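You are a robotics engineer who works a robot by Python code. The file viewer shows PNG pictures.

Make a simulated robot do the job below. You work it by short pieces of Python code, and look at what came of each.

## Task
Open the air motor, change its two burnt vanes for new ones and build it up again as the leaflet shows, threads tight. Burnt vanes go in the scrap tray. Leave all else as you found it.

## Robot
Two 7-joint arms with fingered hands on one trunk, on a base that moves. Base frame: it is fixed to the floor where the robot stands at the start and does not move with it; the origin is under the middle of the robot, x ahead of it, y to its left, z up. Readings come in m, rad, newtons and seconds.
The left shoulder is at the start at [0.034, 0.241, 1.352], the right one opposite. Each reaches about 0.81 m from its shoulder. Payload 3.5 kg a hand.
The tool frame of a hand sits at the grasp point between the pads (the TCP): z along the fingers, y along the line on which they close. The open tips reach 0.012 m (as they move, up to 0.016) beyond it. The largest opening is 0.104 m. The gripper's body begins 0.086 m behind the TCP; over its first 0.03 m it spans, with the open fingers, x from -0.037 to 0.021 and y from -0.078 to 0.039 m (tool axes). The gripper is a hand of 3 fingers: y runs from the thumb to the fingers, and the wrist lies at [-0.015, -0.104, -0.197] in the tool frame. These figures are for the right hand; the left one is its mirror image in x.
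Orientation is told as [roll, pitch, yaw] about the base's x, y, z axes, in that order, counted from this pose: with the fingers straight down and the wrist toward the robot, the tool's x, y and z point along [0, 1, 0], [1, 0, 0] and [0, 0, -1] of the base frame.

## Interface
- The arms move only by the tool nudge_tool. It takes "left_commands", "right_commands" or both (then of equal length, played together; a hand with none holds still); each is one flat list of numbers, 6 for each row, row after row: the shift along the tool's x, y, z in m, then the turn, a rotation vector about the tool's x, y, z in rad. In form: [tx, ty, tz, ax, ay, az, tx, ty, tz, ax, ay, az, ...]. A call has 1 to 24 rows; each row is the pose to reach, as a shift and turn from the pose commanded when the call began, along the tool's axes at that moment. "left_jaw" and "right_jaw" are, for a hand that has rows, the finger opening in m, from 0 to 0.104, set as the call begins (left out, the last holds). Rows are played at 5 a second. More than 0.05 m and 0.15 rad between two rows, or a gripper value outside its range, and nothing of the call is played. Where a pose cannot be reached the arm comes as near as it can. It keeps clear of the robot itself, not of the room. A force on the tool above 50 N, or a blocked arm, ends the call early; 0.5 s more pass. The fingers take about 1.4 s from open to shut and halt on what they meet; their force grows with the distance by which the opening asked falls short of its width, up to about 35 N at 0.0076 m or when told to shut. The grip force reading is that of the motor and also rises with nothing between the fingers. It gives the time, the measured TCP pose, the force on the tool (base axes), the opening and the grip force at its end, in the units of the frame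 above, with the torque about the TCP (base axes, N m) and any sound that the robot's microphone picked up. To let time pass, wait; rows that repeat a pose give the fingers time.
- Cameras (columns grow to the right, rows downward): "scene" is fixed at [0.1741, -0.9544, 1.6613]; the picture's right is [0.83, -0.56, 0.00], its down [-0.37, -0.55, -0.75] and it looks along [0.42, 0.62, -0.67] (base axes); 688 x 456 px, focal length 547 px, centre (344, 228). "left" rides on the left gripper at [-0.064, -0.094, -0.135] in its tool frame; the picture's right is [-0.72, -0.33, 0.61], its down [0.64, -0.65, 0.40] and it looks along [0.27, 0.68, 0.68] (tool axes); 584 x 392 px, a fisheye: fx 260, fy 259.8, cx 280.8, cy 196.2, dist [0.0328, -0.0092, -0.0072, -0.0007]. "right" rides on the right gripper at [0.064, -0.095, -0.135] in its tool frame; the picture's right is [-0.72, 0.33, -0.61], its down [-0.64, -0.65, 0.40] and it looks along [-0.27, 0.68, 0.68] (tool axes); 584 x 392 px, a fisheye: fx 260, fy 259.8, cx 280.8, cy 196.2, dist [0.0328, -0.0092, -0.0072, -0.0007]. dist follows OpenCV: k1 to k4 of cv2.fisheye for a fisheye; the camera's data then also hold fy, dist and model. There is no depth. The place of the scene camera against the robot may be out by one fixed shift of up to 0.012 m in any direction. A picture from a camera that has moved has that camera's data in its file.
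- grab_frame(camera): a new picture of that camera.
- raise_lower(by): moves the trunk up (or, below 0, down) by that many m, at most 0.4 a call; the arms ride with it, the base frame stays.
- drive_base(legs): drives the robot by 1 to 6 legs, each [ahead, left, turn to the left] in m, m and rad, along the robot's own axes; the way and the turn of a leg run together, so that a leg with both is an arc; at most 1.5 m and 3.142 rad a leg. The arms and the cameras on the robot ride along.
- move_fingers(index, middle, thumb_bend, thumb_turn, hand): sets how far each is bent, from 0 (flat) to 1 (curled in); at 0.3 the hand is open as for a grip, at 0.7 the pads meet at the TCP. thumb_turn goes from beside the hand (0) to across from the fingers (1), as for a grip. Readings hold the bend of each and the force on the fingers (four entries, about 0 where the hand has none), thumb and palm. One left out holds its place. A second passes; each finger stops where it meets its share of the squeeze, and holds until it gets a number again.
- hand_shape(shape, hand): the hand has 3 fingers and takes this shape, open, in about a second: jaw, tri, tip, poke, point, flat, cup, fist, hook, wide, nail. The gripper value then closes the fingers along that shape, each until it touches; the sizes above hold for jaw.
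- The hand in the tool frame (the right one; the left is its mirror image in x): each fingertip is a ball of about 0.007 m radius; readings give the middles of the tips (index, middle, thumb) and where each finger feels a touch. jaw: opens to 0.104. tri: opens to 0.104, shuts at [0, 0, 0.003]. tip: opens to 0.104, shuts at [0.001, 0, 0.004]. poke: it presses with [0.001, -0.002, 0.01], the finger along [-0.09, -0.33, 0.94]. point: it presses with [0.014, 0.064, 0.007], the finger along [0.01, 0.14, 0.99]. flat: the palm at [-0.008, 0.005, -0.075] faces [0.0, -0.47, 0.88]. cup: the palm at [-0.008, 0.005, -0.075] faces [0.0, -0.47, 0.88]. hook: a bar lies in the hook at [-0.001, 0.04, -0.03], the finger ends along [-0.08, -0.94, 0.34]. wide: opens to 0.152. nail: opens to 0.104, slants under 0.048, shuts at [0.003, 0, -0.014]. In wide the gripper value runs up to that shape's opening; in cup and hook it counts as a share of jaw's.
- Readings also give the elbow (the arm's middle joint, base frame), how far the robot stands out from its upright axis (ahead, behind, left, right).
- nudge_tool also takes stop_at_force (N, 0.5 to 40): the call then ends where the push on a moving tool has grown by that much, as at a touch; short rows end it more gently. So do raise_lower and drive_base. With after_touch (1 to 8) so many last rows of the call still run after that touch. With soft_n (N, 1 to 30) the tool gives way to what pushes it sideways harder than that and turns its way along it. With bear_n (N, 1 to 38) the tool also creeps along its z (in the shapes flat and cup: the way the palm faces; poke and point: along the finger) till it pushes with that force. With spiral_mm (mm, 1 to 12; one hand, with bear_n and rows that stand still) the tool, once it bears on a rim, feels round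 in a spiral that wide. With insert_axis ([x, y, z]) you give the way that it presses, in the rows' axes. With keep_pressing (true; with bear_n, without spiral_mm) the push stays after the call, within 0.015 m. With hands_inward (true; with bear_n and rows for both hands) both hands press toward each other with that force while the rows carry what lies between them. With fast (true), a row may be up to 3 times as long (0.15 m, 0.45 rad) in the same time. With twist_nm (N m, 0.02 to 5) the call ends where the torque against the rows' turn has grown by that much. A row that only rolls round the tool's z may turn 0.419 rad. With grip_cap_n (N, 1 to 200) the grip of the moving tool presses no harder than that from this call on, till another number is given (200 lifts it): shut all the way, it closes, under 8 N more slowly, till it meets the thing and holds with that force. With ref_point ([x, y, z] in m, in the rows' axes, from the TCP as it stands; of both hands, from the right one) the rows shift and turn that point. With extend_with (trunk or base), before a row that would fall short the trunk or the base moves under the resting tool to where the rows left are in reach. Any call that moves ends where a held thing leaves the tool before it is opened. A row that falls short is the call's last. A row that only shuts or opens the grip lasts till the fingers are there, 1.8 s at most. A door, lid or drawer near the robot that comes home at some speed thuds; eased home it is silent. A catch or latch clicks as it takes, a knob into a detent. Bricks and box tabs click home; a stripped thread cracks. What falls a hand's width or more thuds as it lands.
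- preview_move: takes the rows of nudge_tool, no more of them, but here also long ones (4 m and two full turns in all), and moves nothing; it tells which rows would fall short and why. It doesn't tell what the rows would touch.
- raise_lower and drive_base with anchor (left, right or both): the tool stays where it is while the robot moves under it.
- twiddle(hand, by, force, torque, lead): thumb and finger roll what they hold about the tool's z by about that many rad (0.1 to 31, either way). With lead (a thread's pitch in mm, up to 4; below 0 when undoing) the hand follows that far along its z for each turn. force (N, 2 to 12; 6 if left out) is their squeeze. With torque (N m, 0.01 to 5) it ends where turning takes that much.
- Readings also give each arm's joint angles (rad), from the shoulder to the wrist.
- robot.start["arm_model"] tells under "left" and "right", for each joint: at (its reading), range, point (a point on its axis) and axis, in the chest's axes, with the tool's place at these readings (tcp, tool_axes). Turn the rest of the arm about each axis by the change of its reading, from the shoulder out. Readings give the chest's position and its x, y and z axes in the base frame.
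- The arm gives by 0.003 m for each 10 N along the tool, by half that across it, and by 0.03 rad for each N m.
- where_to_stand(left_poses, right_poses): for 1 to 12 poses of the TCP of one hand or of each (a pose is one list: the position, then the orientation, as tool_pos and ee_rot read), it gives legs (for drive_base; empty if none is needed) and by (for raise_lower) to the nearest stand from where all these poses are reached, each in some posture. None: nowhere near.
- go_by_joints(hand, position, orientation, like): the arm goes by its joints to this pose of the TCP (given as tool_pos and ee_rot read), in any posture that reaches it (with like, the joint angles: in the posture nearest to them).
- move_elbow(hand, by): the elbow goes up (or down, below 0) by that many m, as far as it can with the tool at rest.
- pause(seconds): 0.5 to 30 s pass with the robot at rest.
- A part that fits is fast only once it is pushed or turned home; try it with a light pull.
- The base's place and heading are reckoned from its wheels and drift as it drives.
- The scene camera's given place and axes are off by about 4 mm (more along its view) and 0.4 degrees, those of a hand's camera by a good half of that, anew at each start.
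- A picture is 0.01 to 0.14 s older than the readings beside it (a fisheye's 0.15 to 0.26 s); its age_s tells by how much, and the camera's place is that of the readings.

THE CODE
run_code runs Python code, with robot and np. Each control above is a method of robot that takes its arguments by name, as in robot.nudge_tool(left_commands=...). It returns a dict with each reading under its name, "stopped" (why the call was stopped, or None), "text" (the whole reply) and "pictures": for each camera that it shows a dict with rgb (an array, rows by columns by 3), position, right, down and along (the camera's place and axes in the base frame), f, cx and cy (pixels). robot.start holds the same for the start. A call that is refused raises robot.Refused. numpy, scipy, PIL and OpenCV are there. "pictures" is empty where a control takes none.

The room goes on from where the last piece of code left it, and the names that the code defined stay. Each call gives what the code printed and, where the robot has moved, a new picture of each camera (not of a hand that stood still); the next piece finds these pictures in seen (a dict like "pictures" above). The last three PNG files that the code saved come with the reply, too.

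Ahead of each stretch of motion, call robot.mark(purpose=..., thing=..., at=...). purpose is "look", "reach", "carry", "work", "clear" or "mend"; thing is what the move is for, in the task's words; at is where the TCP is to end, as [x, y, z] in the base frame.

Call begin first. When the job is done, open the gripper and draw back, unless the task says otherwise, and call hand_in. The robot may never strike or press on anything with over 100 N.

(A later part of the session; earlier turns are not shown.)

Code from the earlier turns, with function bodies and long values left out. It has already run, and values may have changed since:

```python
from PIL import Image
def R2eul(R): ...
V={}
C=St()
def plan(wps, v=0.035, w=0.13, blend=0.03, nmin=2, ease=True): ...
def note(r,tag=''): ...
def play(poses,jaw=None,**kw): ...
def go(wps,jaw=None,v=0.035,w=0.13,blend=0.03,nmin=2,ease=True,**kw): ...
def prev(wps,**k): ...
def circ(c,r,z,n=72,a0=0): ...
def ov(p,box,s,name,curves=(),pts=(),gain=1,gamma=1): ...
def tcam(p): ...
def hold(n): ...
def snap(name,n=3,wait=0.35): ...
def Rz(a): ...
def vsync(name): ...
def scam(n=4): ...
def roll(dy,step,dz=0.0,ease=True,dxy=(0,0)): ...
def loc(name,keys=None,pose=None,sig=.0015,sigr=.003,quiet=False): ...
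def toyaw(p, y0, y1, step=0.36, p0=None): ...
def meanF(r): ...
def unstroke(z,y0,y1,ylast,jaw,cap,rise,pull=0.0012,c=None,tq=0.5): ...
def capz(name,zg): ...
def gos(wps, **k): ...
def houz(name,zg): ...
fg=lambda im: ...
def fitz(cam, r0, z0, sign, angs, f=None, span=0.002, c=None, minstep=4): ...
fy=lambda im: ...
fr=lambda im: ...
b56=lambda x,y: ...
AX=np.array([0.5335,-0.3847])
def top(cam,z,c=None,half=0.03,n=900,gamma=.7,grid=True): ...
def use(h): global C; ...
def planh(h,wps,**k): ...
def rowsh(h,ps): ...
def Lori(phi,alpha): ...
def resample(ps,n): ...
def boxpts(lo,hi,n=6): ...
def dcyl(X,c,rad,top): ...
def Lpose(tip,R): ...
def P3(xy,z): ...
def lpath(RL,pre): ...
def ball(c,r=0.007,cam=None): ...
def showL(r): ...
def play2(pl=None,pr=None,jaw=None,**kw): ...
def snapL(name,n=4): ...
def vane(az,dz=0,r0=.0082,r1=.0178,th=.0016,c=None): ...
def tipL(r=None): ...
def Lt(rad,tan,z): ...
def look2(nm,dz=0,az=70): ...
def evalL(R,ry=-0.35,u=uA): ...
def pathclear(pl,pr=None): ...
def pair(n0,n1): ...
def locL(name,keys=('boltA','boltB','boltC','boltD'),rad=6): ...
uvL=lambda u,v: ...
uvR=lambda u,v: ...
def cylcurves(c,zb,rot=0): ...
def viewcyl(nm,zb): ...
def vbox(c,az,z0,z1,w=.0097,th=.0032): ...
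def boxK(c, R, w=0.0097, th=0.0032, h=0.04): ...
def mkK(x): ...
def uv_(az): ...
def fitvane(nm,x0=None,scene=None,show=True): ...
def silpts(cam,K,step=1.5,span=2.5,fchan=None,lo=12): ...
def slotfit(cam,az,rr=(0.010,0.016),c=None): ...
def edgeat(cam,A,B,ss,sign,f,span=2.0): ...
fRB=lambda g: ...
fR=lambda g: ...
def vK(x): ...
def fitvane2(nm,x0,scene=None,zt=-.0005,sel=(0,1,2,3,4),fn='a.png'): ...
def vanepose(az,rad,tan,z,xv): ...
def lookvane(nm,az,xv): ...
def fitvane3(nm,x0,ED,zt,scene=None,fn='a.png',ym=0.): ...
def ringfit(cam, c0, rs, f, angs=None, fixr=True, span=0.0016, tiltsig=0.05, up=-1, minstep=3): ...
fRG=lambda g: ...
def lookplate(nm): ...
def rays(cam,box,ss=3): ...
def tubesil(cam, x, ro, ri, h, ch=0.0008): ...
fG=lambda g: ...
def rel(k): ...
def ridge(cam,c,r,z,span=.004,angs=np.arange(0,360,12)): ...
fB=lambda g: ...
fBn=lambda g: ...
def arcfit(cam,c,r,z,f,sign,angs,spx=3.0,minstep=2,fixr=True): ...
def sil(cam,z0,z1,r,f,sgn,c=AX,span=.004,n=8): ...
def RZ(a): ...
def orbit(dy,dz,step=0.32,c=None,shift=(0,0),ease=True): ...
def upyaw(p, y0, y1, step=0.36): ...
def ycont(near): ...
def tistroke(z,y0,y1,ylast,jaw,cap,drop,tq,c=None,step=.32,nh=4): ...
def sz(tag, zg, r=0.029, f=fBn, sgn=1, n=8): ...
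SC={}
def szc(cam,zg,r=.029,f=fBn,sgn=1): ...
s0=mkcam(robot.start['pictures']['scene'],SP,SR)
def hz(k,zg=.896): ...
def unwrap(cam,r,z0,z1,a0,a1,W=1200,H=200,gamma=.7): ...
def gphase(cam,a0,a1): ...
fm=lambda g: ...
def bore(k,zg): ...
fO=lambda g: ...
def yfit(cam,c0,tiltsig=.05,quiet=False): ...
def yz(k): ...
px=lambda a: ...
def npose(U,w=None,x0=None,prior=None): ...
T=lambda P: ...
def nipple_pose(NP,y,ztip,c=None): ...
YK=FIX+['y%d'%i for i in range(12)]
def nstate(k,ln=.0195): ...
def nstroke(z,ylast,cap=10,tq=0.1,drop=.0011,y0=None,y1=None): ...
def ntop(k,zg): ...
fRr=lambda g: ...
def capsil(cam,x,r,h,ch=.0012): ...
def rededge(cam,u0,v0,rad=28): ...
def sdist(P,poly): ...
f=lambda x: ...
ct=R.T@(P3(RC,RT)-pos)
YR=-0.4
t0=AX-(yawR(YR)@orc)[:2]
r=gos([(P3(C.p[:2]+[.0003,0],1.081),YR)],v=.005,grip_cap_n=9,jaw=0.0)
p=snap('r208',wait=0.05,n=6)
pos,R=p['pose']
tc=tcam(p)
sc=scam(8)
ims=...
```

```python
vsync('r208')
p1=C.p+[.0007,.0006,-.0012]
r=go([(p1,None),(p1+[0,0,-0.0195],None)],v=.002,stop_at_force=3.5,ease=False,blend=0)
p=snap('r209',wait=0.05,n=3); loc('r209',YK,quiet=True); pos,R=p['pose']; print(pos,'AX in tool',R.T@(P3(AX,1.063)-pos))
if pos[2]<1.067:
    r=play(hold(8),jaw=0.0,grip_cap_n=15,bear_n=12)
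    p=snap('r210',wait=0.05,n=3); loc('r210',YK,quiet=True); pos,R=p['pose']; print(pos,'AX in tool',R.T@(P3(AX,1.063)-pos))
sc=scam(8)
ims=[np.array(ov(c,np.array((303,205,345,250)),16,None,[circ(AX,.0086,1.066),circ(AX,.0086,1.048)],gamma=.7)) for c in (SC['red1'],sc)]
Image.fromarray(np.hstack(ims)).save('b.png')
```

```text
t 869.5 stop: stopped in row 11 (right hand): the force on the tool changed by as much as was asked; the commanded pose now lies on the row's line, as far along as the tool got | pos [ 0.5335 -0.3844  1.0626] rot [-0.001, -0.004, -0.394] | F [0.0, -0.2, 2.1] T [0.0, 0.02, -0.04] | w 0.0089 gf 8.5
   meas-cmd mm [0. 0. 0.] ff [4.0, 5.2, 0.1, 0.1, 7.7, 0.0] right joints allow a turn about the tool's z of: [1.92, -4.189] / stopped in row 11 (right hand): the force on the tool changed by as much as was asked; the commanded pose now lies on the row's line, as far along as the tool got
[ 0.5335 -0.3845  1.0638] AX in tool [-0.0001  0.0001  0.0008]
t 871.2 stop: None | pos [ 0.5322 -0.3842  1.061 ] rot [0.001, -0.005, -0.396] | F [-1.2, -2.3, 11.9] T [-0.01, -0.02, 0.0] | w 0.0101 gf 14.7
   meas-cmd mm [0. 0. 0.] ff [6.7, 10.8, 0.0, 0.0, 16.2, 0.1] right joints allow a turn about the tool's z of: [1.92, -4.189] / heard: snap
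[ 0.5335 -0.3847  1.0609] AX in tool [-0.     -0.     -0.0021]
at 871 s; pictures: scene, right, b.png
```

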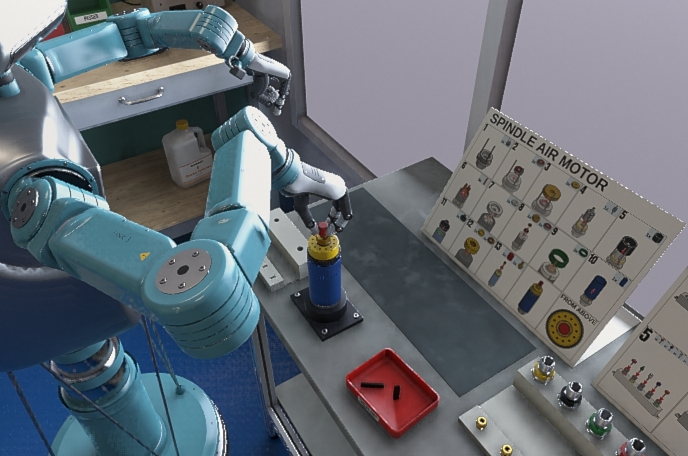

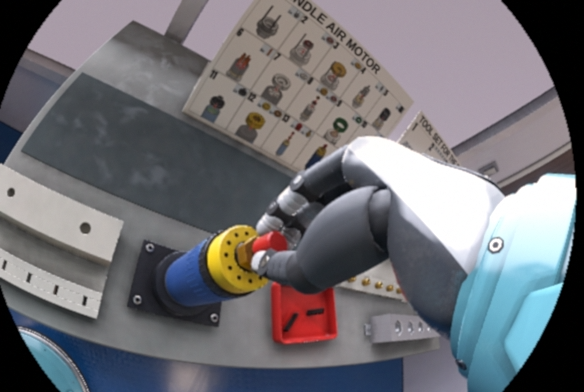

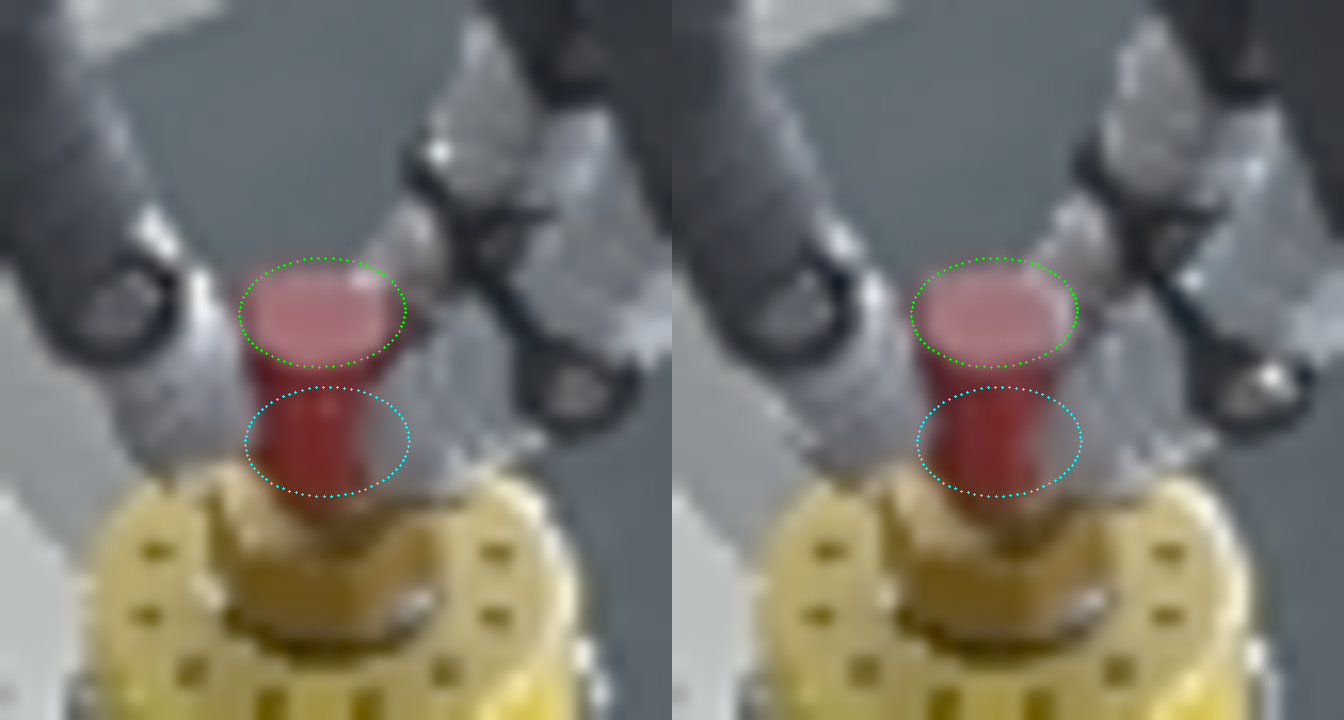

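```python
robot.mark(purpose='work',thing='red dust cap',at=[float(t0[0]),float(t0[1]),1.063])
ps=plan([(C.p+[0,0,0.0058],None)],v=.0015); ps+=[ps[-1]]*4
r=play(ps); print(meanF(r))
p=snap('r211',wait=0.05,n=3); loc('r211',YK,quiet=True); print(p['pose'][0])
```

```text
t 873.3 stop: None | pos [ 0.5324 -0.3843  1.0621] rot [0.001, 0.001, -0.393] | F [-1.9, -2.5, 2.6] T [-0.07, -0.01, 0.01] | w 0.0097 gf 15.1
   meas-cmd mm [ 0.2 -0.1 -4.7] ff [6.5, 9.0, 0.0, 0.0, 13.7, 0.1] right joints allow a turn about the tool's z of: [1.92, -4.189]
[-1.09 -2.09  1.44]
[ 0.5334 -0.3847  1.062 ]
at 873 s; pictures: scene
```

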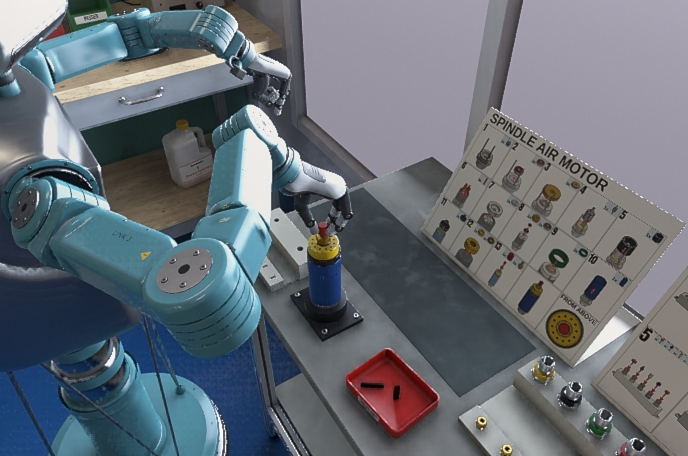

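```python
ps=plan([(C.p+[0,0,0.0015],None)],v=.001); ps+=[ps[-1]]*5
r=play(ps); print(meanF(r))
p=snap('r212',wait=0.05,n=3); loc('r212',YK,quiet=True); print(p['pose'][0])
sc=scam(8)
ims=[np.array(ov(c,np.array((303,205,345,250)),16,None,[circ(AX,.0086,1.066),circ(AX,.0086,1.048)],gamma=.7)) for c in (SC['red1'],sc)]
Image.fromarray(np.hstack(ims)).save('b.png')
```

```text
t 875.2 stop: None | pos [ 0.5323 -0.3845  1.0622] rot [0.001, 0.001, -0.393] | F [-1.0, -0.8, 0.1] T [-0.04, -0.02, 0.0] | w 0.0097 gf 14.9
   meas-cmd mm [ 0.1 -0.3 -6.1] ff [6.8, 8.0, 0.1, 0.0, 13.3, 0.0] right joints allow a turn about the tool's z of: [1.92, -4.189]
[-0.37 -0.77  0.38]
[ 0.5334 -0.3848  1.0622]
at 875 s; pictures: scene, b.png
```

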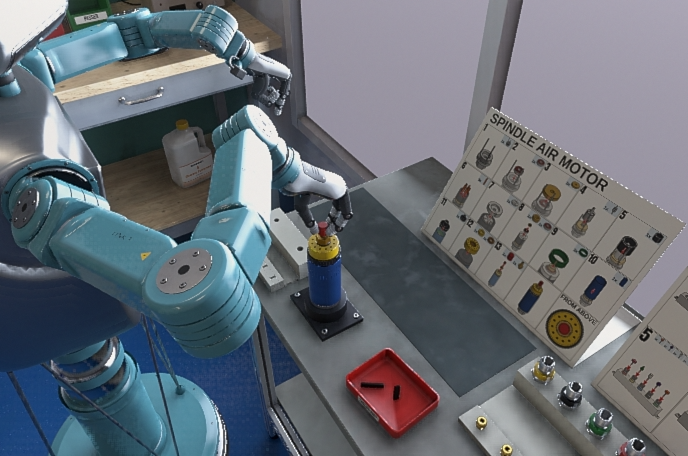

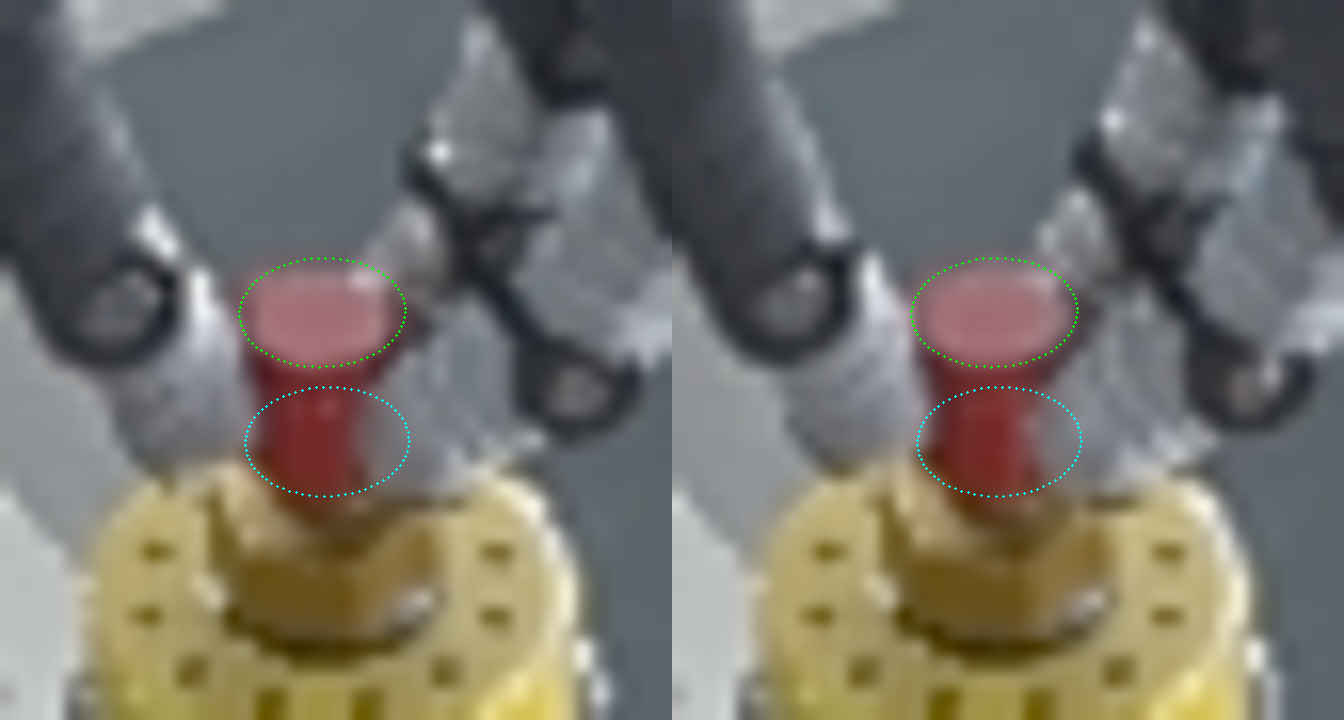

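```python
ps=plan([(C.p+[0,0,0.0013],None)],v=.001); ps+=[ps[-1]]*5
r=play(ps); print(meanF(r))
p=snap('r213',wait=0.05,n=3); loc('r213',YK,quiet=True); print(p['pose'][0])
sc=scam(8)
ims=[np.array(ov(c,np.array((303,205,345,250)),16,None,[circ(AX,.0086,1.066),circ(AX,.0086,1.048)],gamma=.7)) for c in (SC['red1'],sc)]
Image.fromarray(np.hstack(ims)).save('b.png')
```

```text
t 876.9 stop: None | pos [ 0.5323 -0.3863  1.0631] rot [0.001, -0.001, -0.393] | F [-1.0, -2.2, -2.8] T [-0.04, -0.01, 0.04] | w 0.0091 gf 14.9
   meas-cmd mm [ 0.1 -2.1 -6.5] ff [6.3, 9.9, 0.0, 0.0, 13.6, 0.0] right joints allow a turn about the tool's z of: [1.92, -4.189]
[-1.01 -2.   -2.54]
[ 0.5335 -0.3852  1.0626]
at 877 s; pictures: scene, b.png
```

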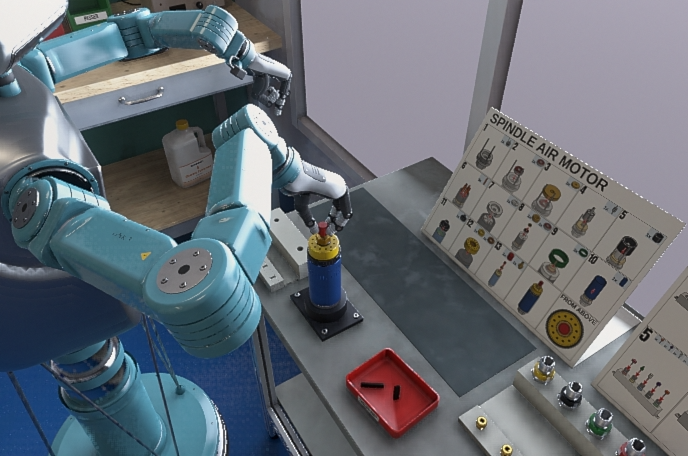

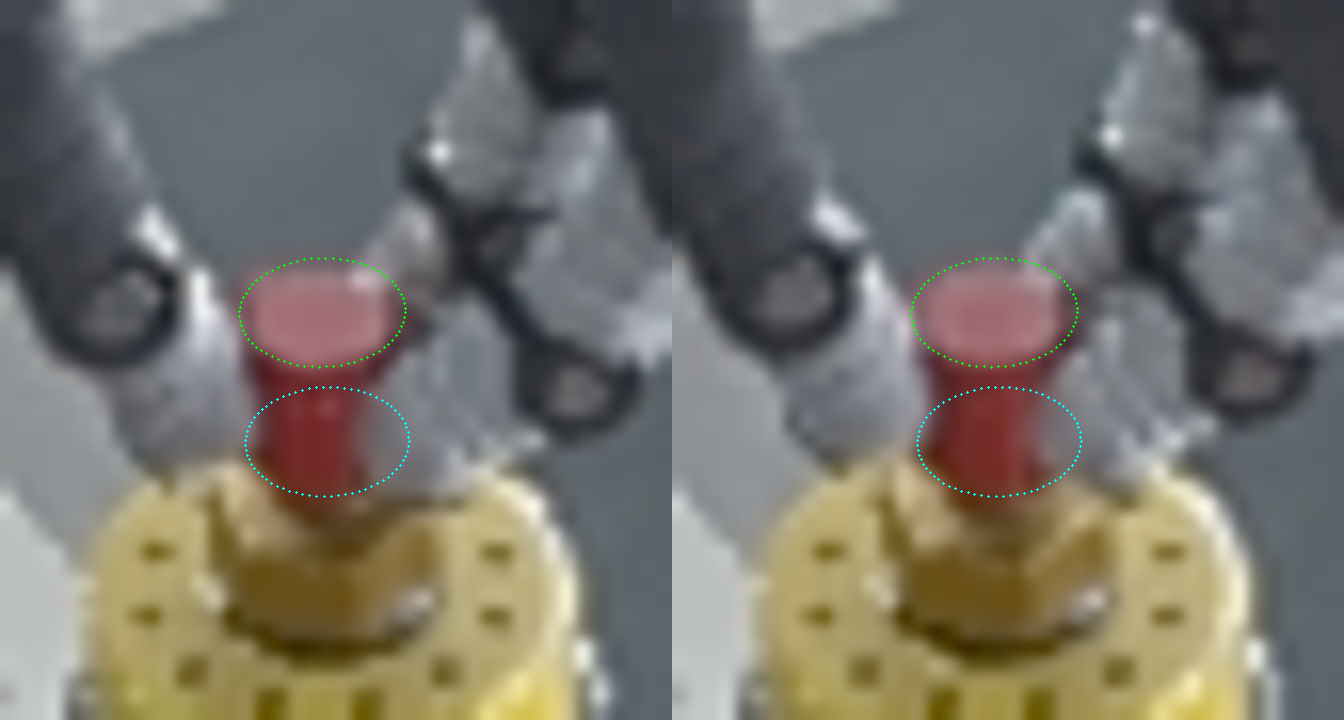

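```python
vsync('r213')
robot.mark(purpose='clear',thing='red dust cap',at=[0.50,-0.37,1.17])
wp=[(P3(AX,1.105),YR),(np.array([.50,-.37,1.17]),-0.3)]
pr=prev(wp)
ps=[(C.p+[0,0,-.0006],C.R)]*4+plan(wp,v=.025,blend=.03); ps+=[ps[-1]]
r=play(ps,jaw=0.09,grip_cap_n=200)
print(r['text'][-200:])
p=snap('r214',wait=0.1,n=6); loc('r214',YK)
sc=scam(10)
ims=[np.array(ov(c,np.array((285,210,365,345)),7,None,[],gamma=.75)) for c in (s0,sc)]
Image.fromarray(np.hstack(ims)).save('b.png')
Image.fromarray(np.vstack([s0['rgb'],sc['rgb']]).astype(np.uint8)).resize((1032,1368),Image.BICUBIC).save('c.png')
Image.fromarray(p['rgb'].astype(np.uint8)).resize((1168,784),Image.BICUBIC).save('a.png')
```

```text
5 rows: every row is in reach
right fingertips at the last pose, as now bent (base frame): [[0.511, -0.365, 1.168], [0.506, -0.381, 1.167], [0.486, -0.365, 1.168]]
t 881.1 stop: None | pos [ 0.4994 -0.3689  1.1719] rot [0.003, -0.003, -0.303] | F [0.8, -0.6, 0.2] T [0.0, 0.0, 0.0] | w 0.0901 gf 0.1
   meas-cmd mm [-0.6  1.1  1.9] ff [0.0, 0.1, 0.0, 0.0, 0.1, 0.1] right joints allow a turn about the tool's z of: [2.094, -3.84]
heading: [0.1145, -0.0638, -0.001]
stands out: [0.59, 0.24, 0.396, 0.586]
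chest position: [0.1617, -0.0606, 1.1966]
chest axes: [[0.9908, 0.001, -0.1353], [-0.001, 1.0, 0.0], [0.1353, 0.0001, 0.9908]]
r214 vis pos [ 0.4989 -0.3685  1.1721] eul [ 0.0031 -0.005  -0.3008] vis-cmd [-1.1  1.5  2.1] vis-meas [-0.5  0.4  0.2] {'boltA': 0.0, 'boltB': 0.0, 'boltD': 0.2, 'hole1': 0.1, 'slot1': 0.1, 'slot3': 0.1, 'slot5': 0.1, 'y0': 0.1, 'y1': 0.1, 'y2': 0.1, 'y3': 0.1, 'y4': 0.1, 'y5': 0.1, 'y6': 0.1, 'y7': 0.1, 'y8': 0.1}
at 881 s; pictures: scene, right, b.png, c.png, a.png
```

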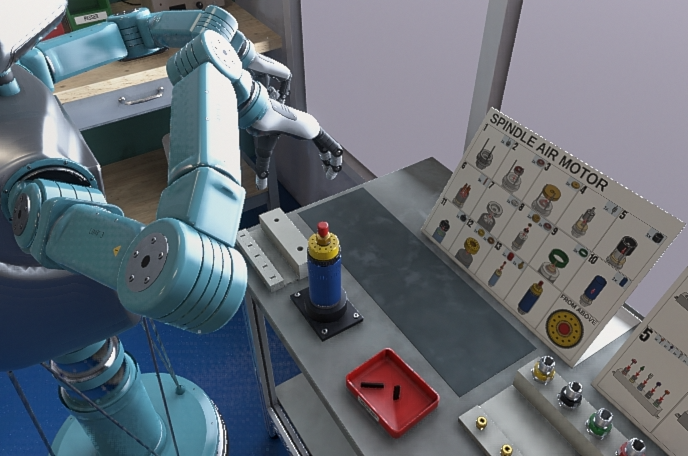

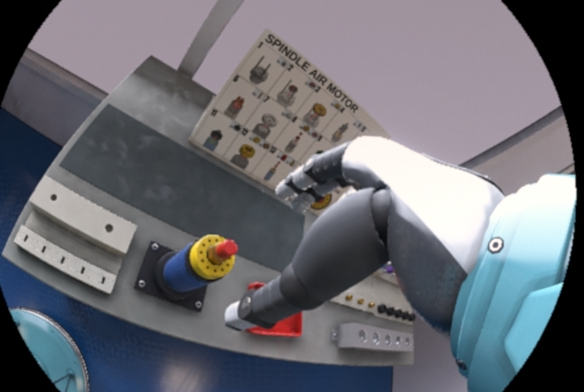

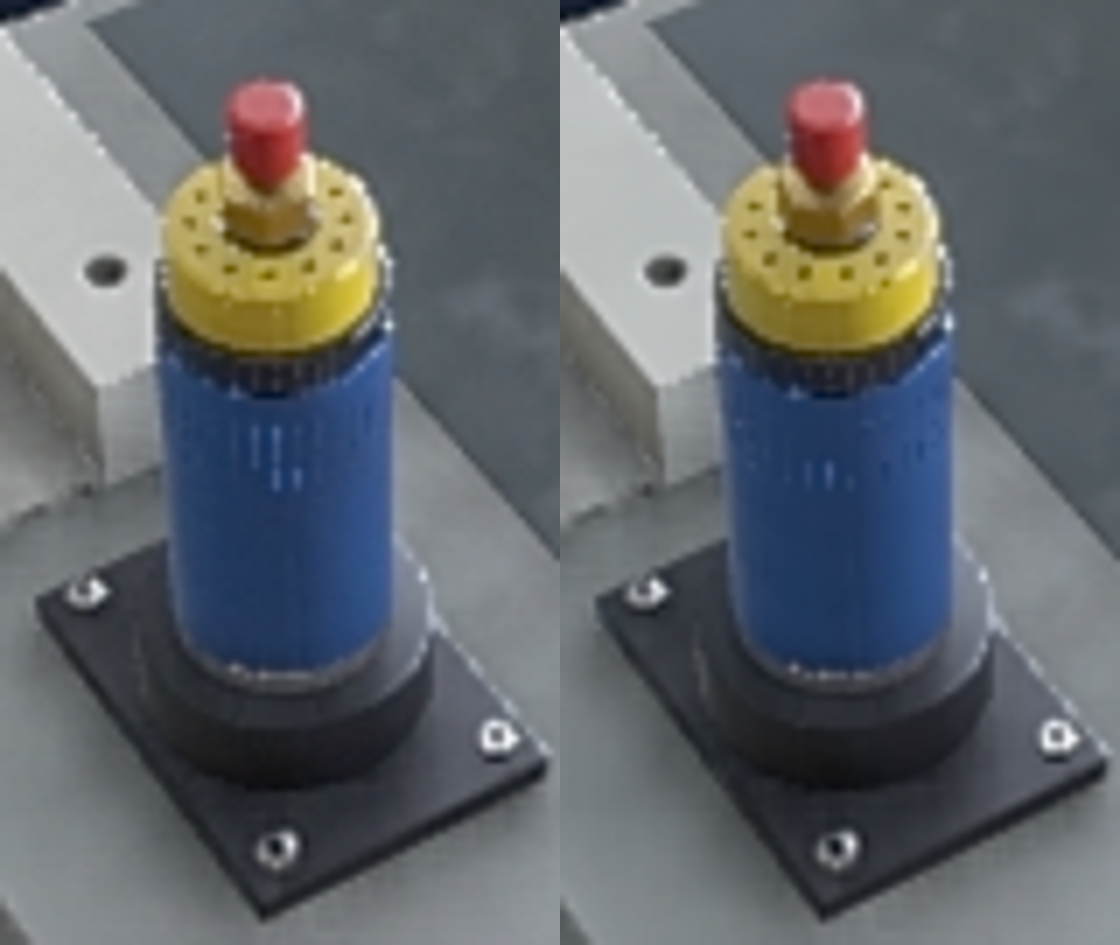

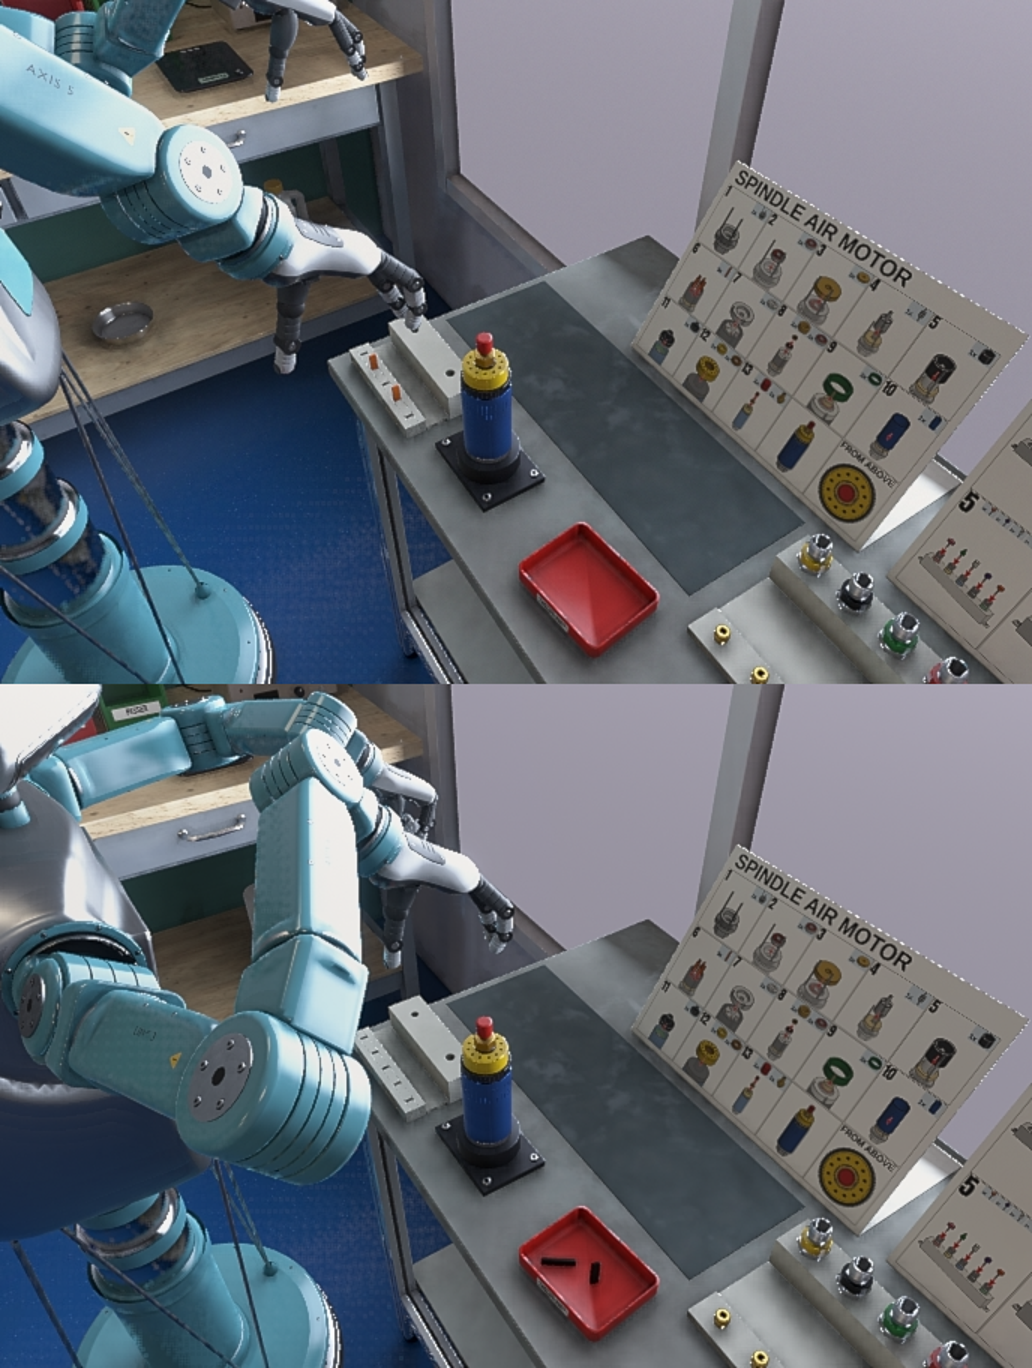

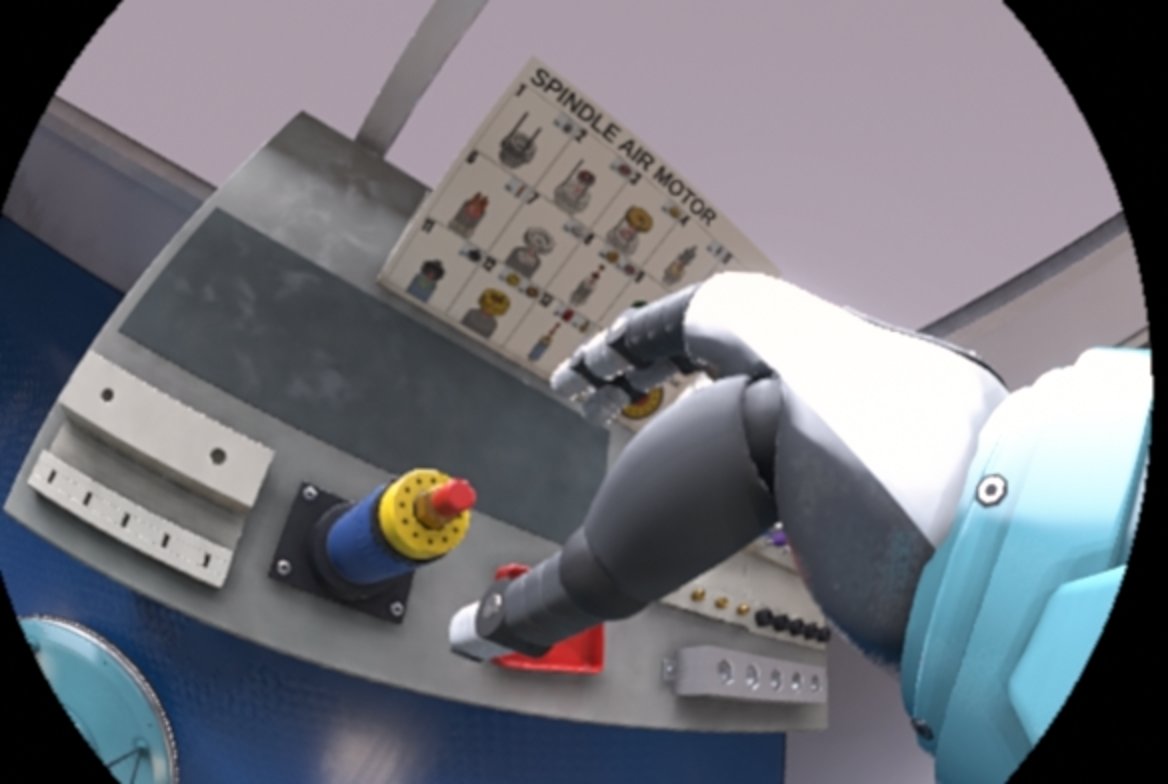

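```python
lp=C.last['left_tool_pos']; print(lp,C.last['left_shape'])
robot.mark(purpose='clear',thing='air motor',at=[float(v) for v in lp])
r=robot.hand_shape(shape='jaw',hand='left'); note(r)
print(r['stopped'],r['left_grip_width'],r['left_contact_force'],r['right_grip_width'],r['right_contact_force'])
sc=scam(8)
ov(sc,np.array((335,335,450,445)),8,'a.png',[],gamma=.8)
```

```text
[0.6588, -0.0019, 1.0579] poke
None 0.0935 [0.0, 0.4, -0.3] 0.0901 [0.3, 0.1, -0.2]
at 882 s; pictures: scene, left, a.png
```

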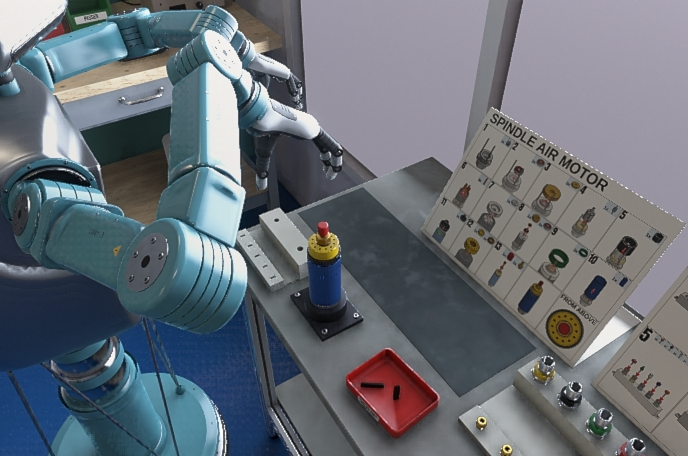

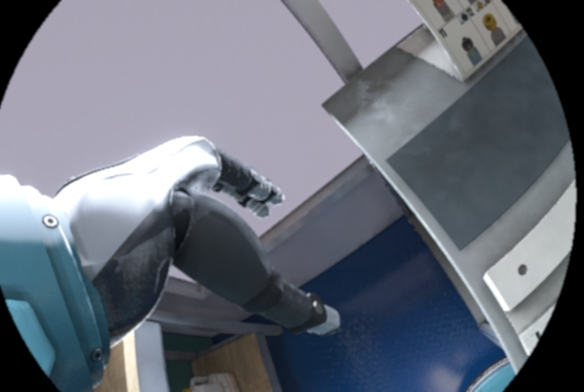

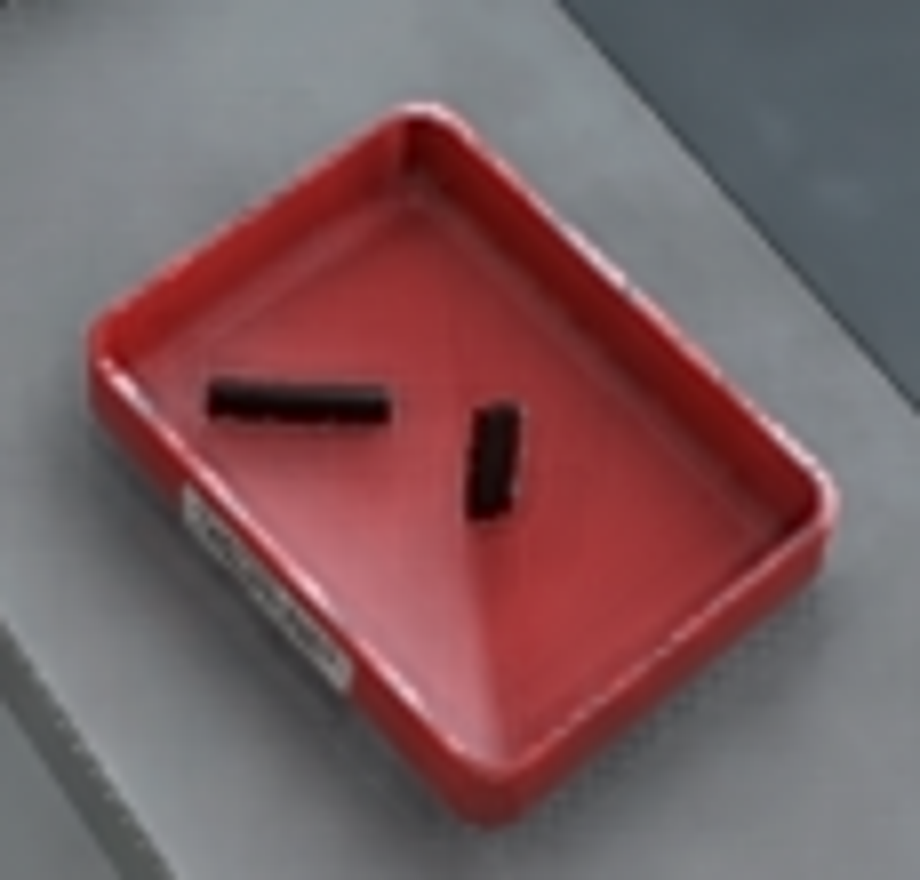

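Request:
hand_in()

```text
Handed in.
```

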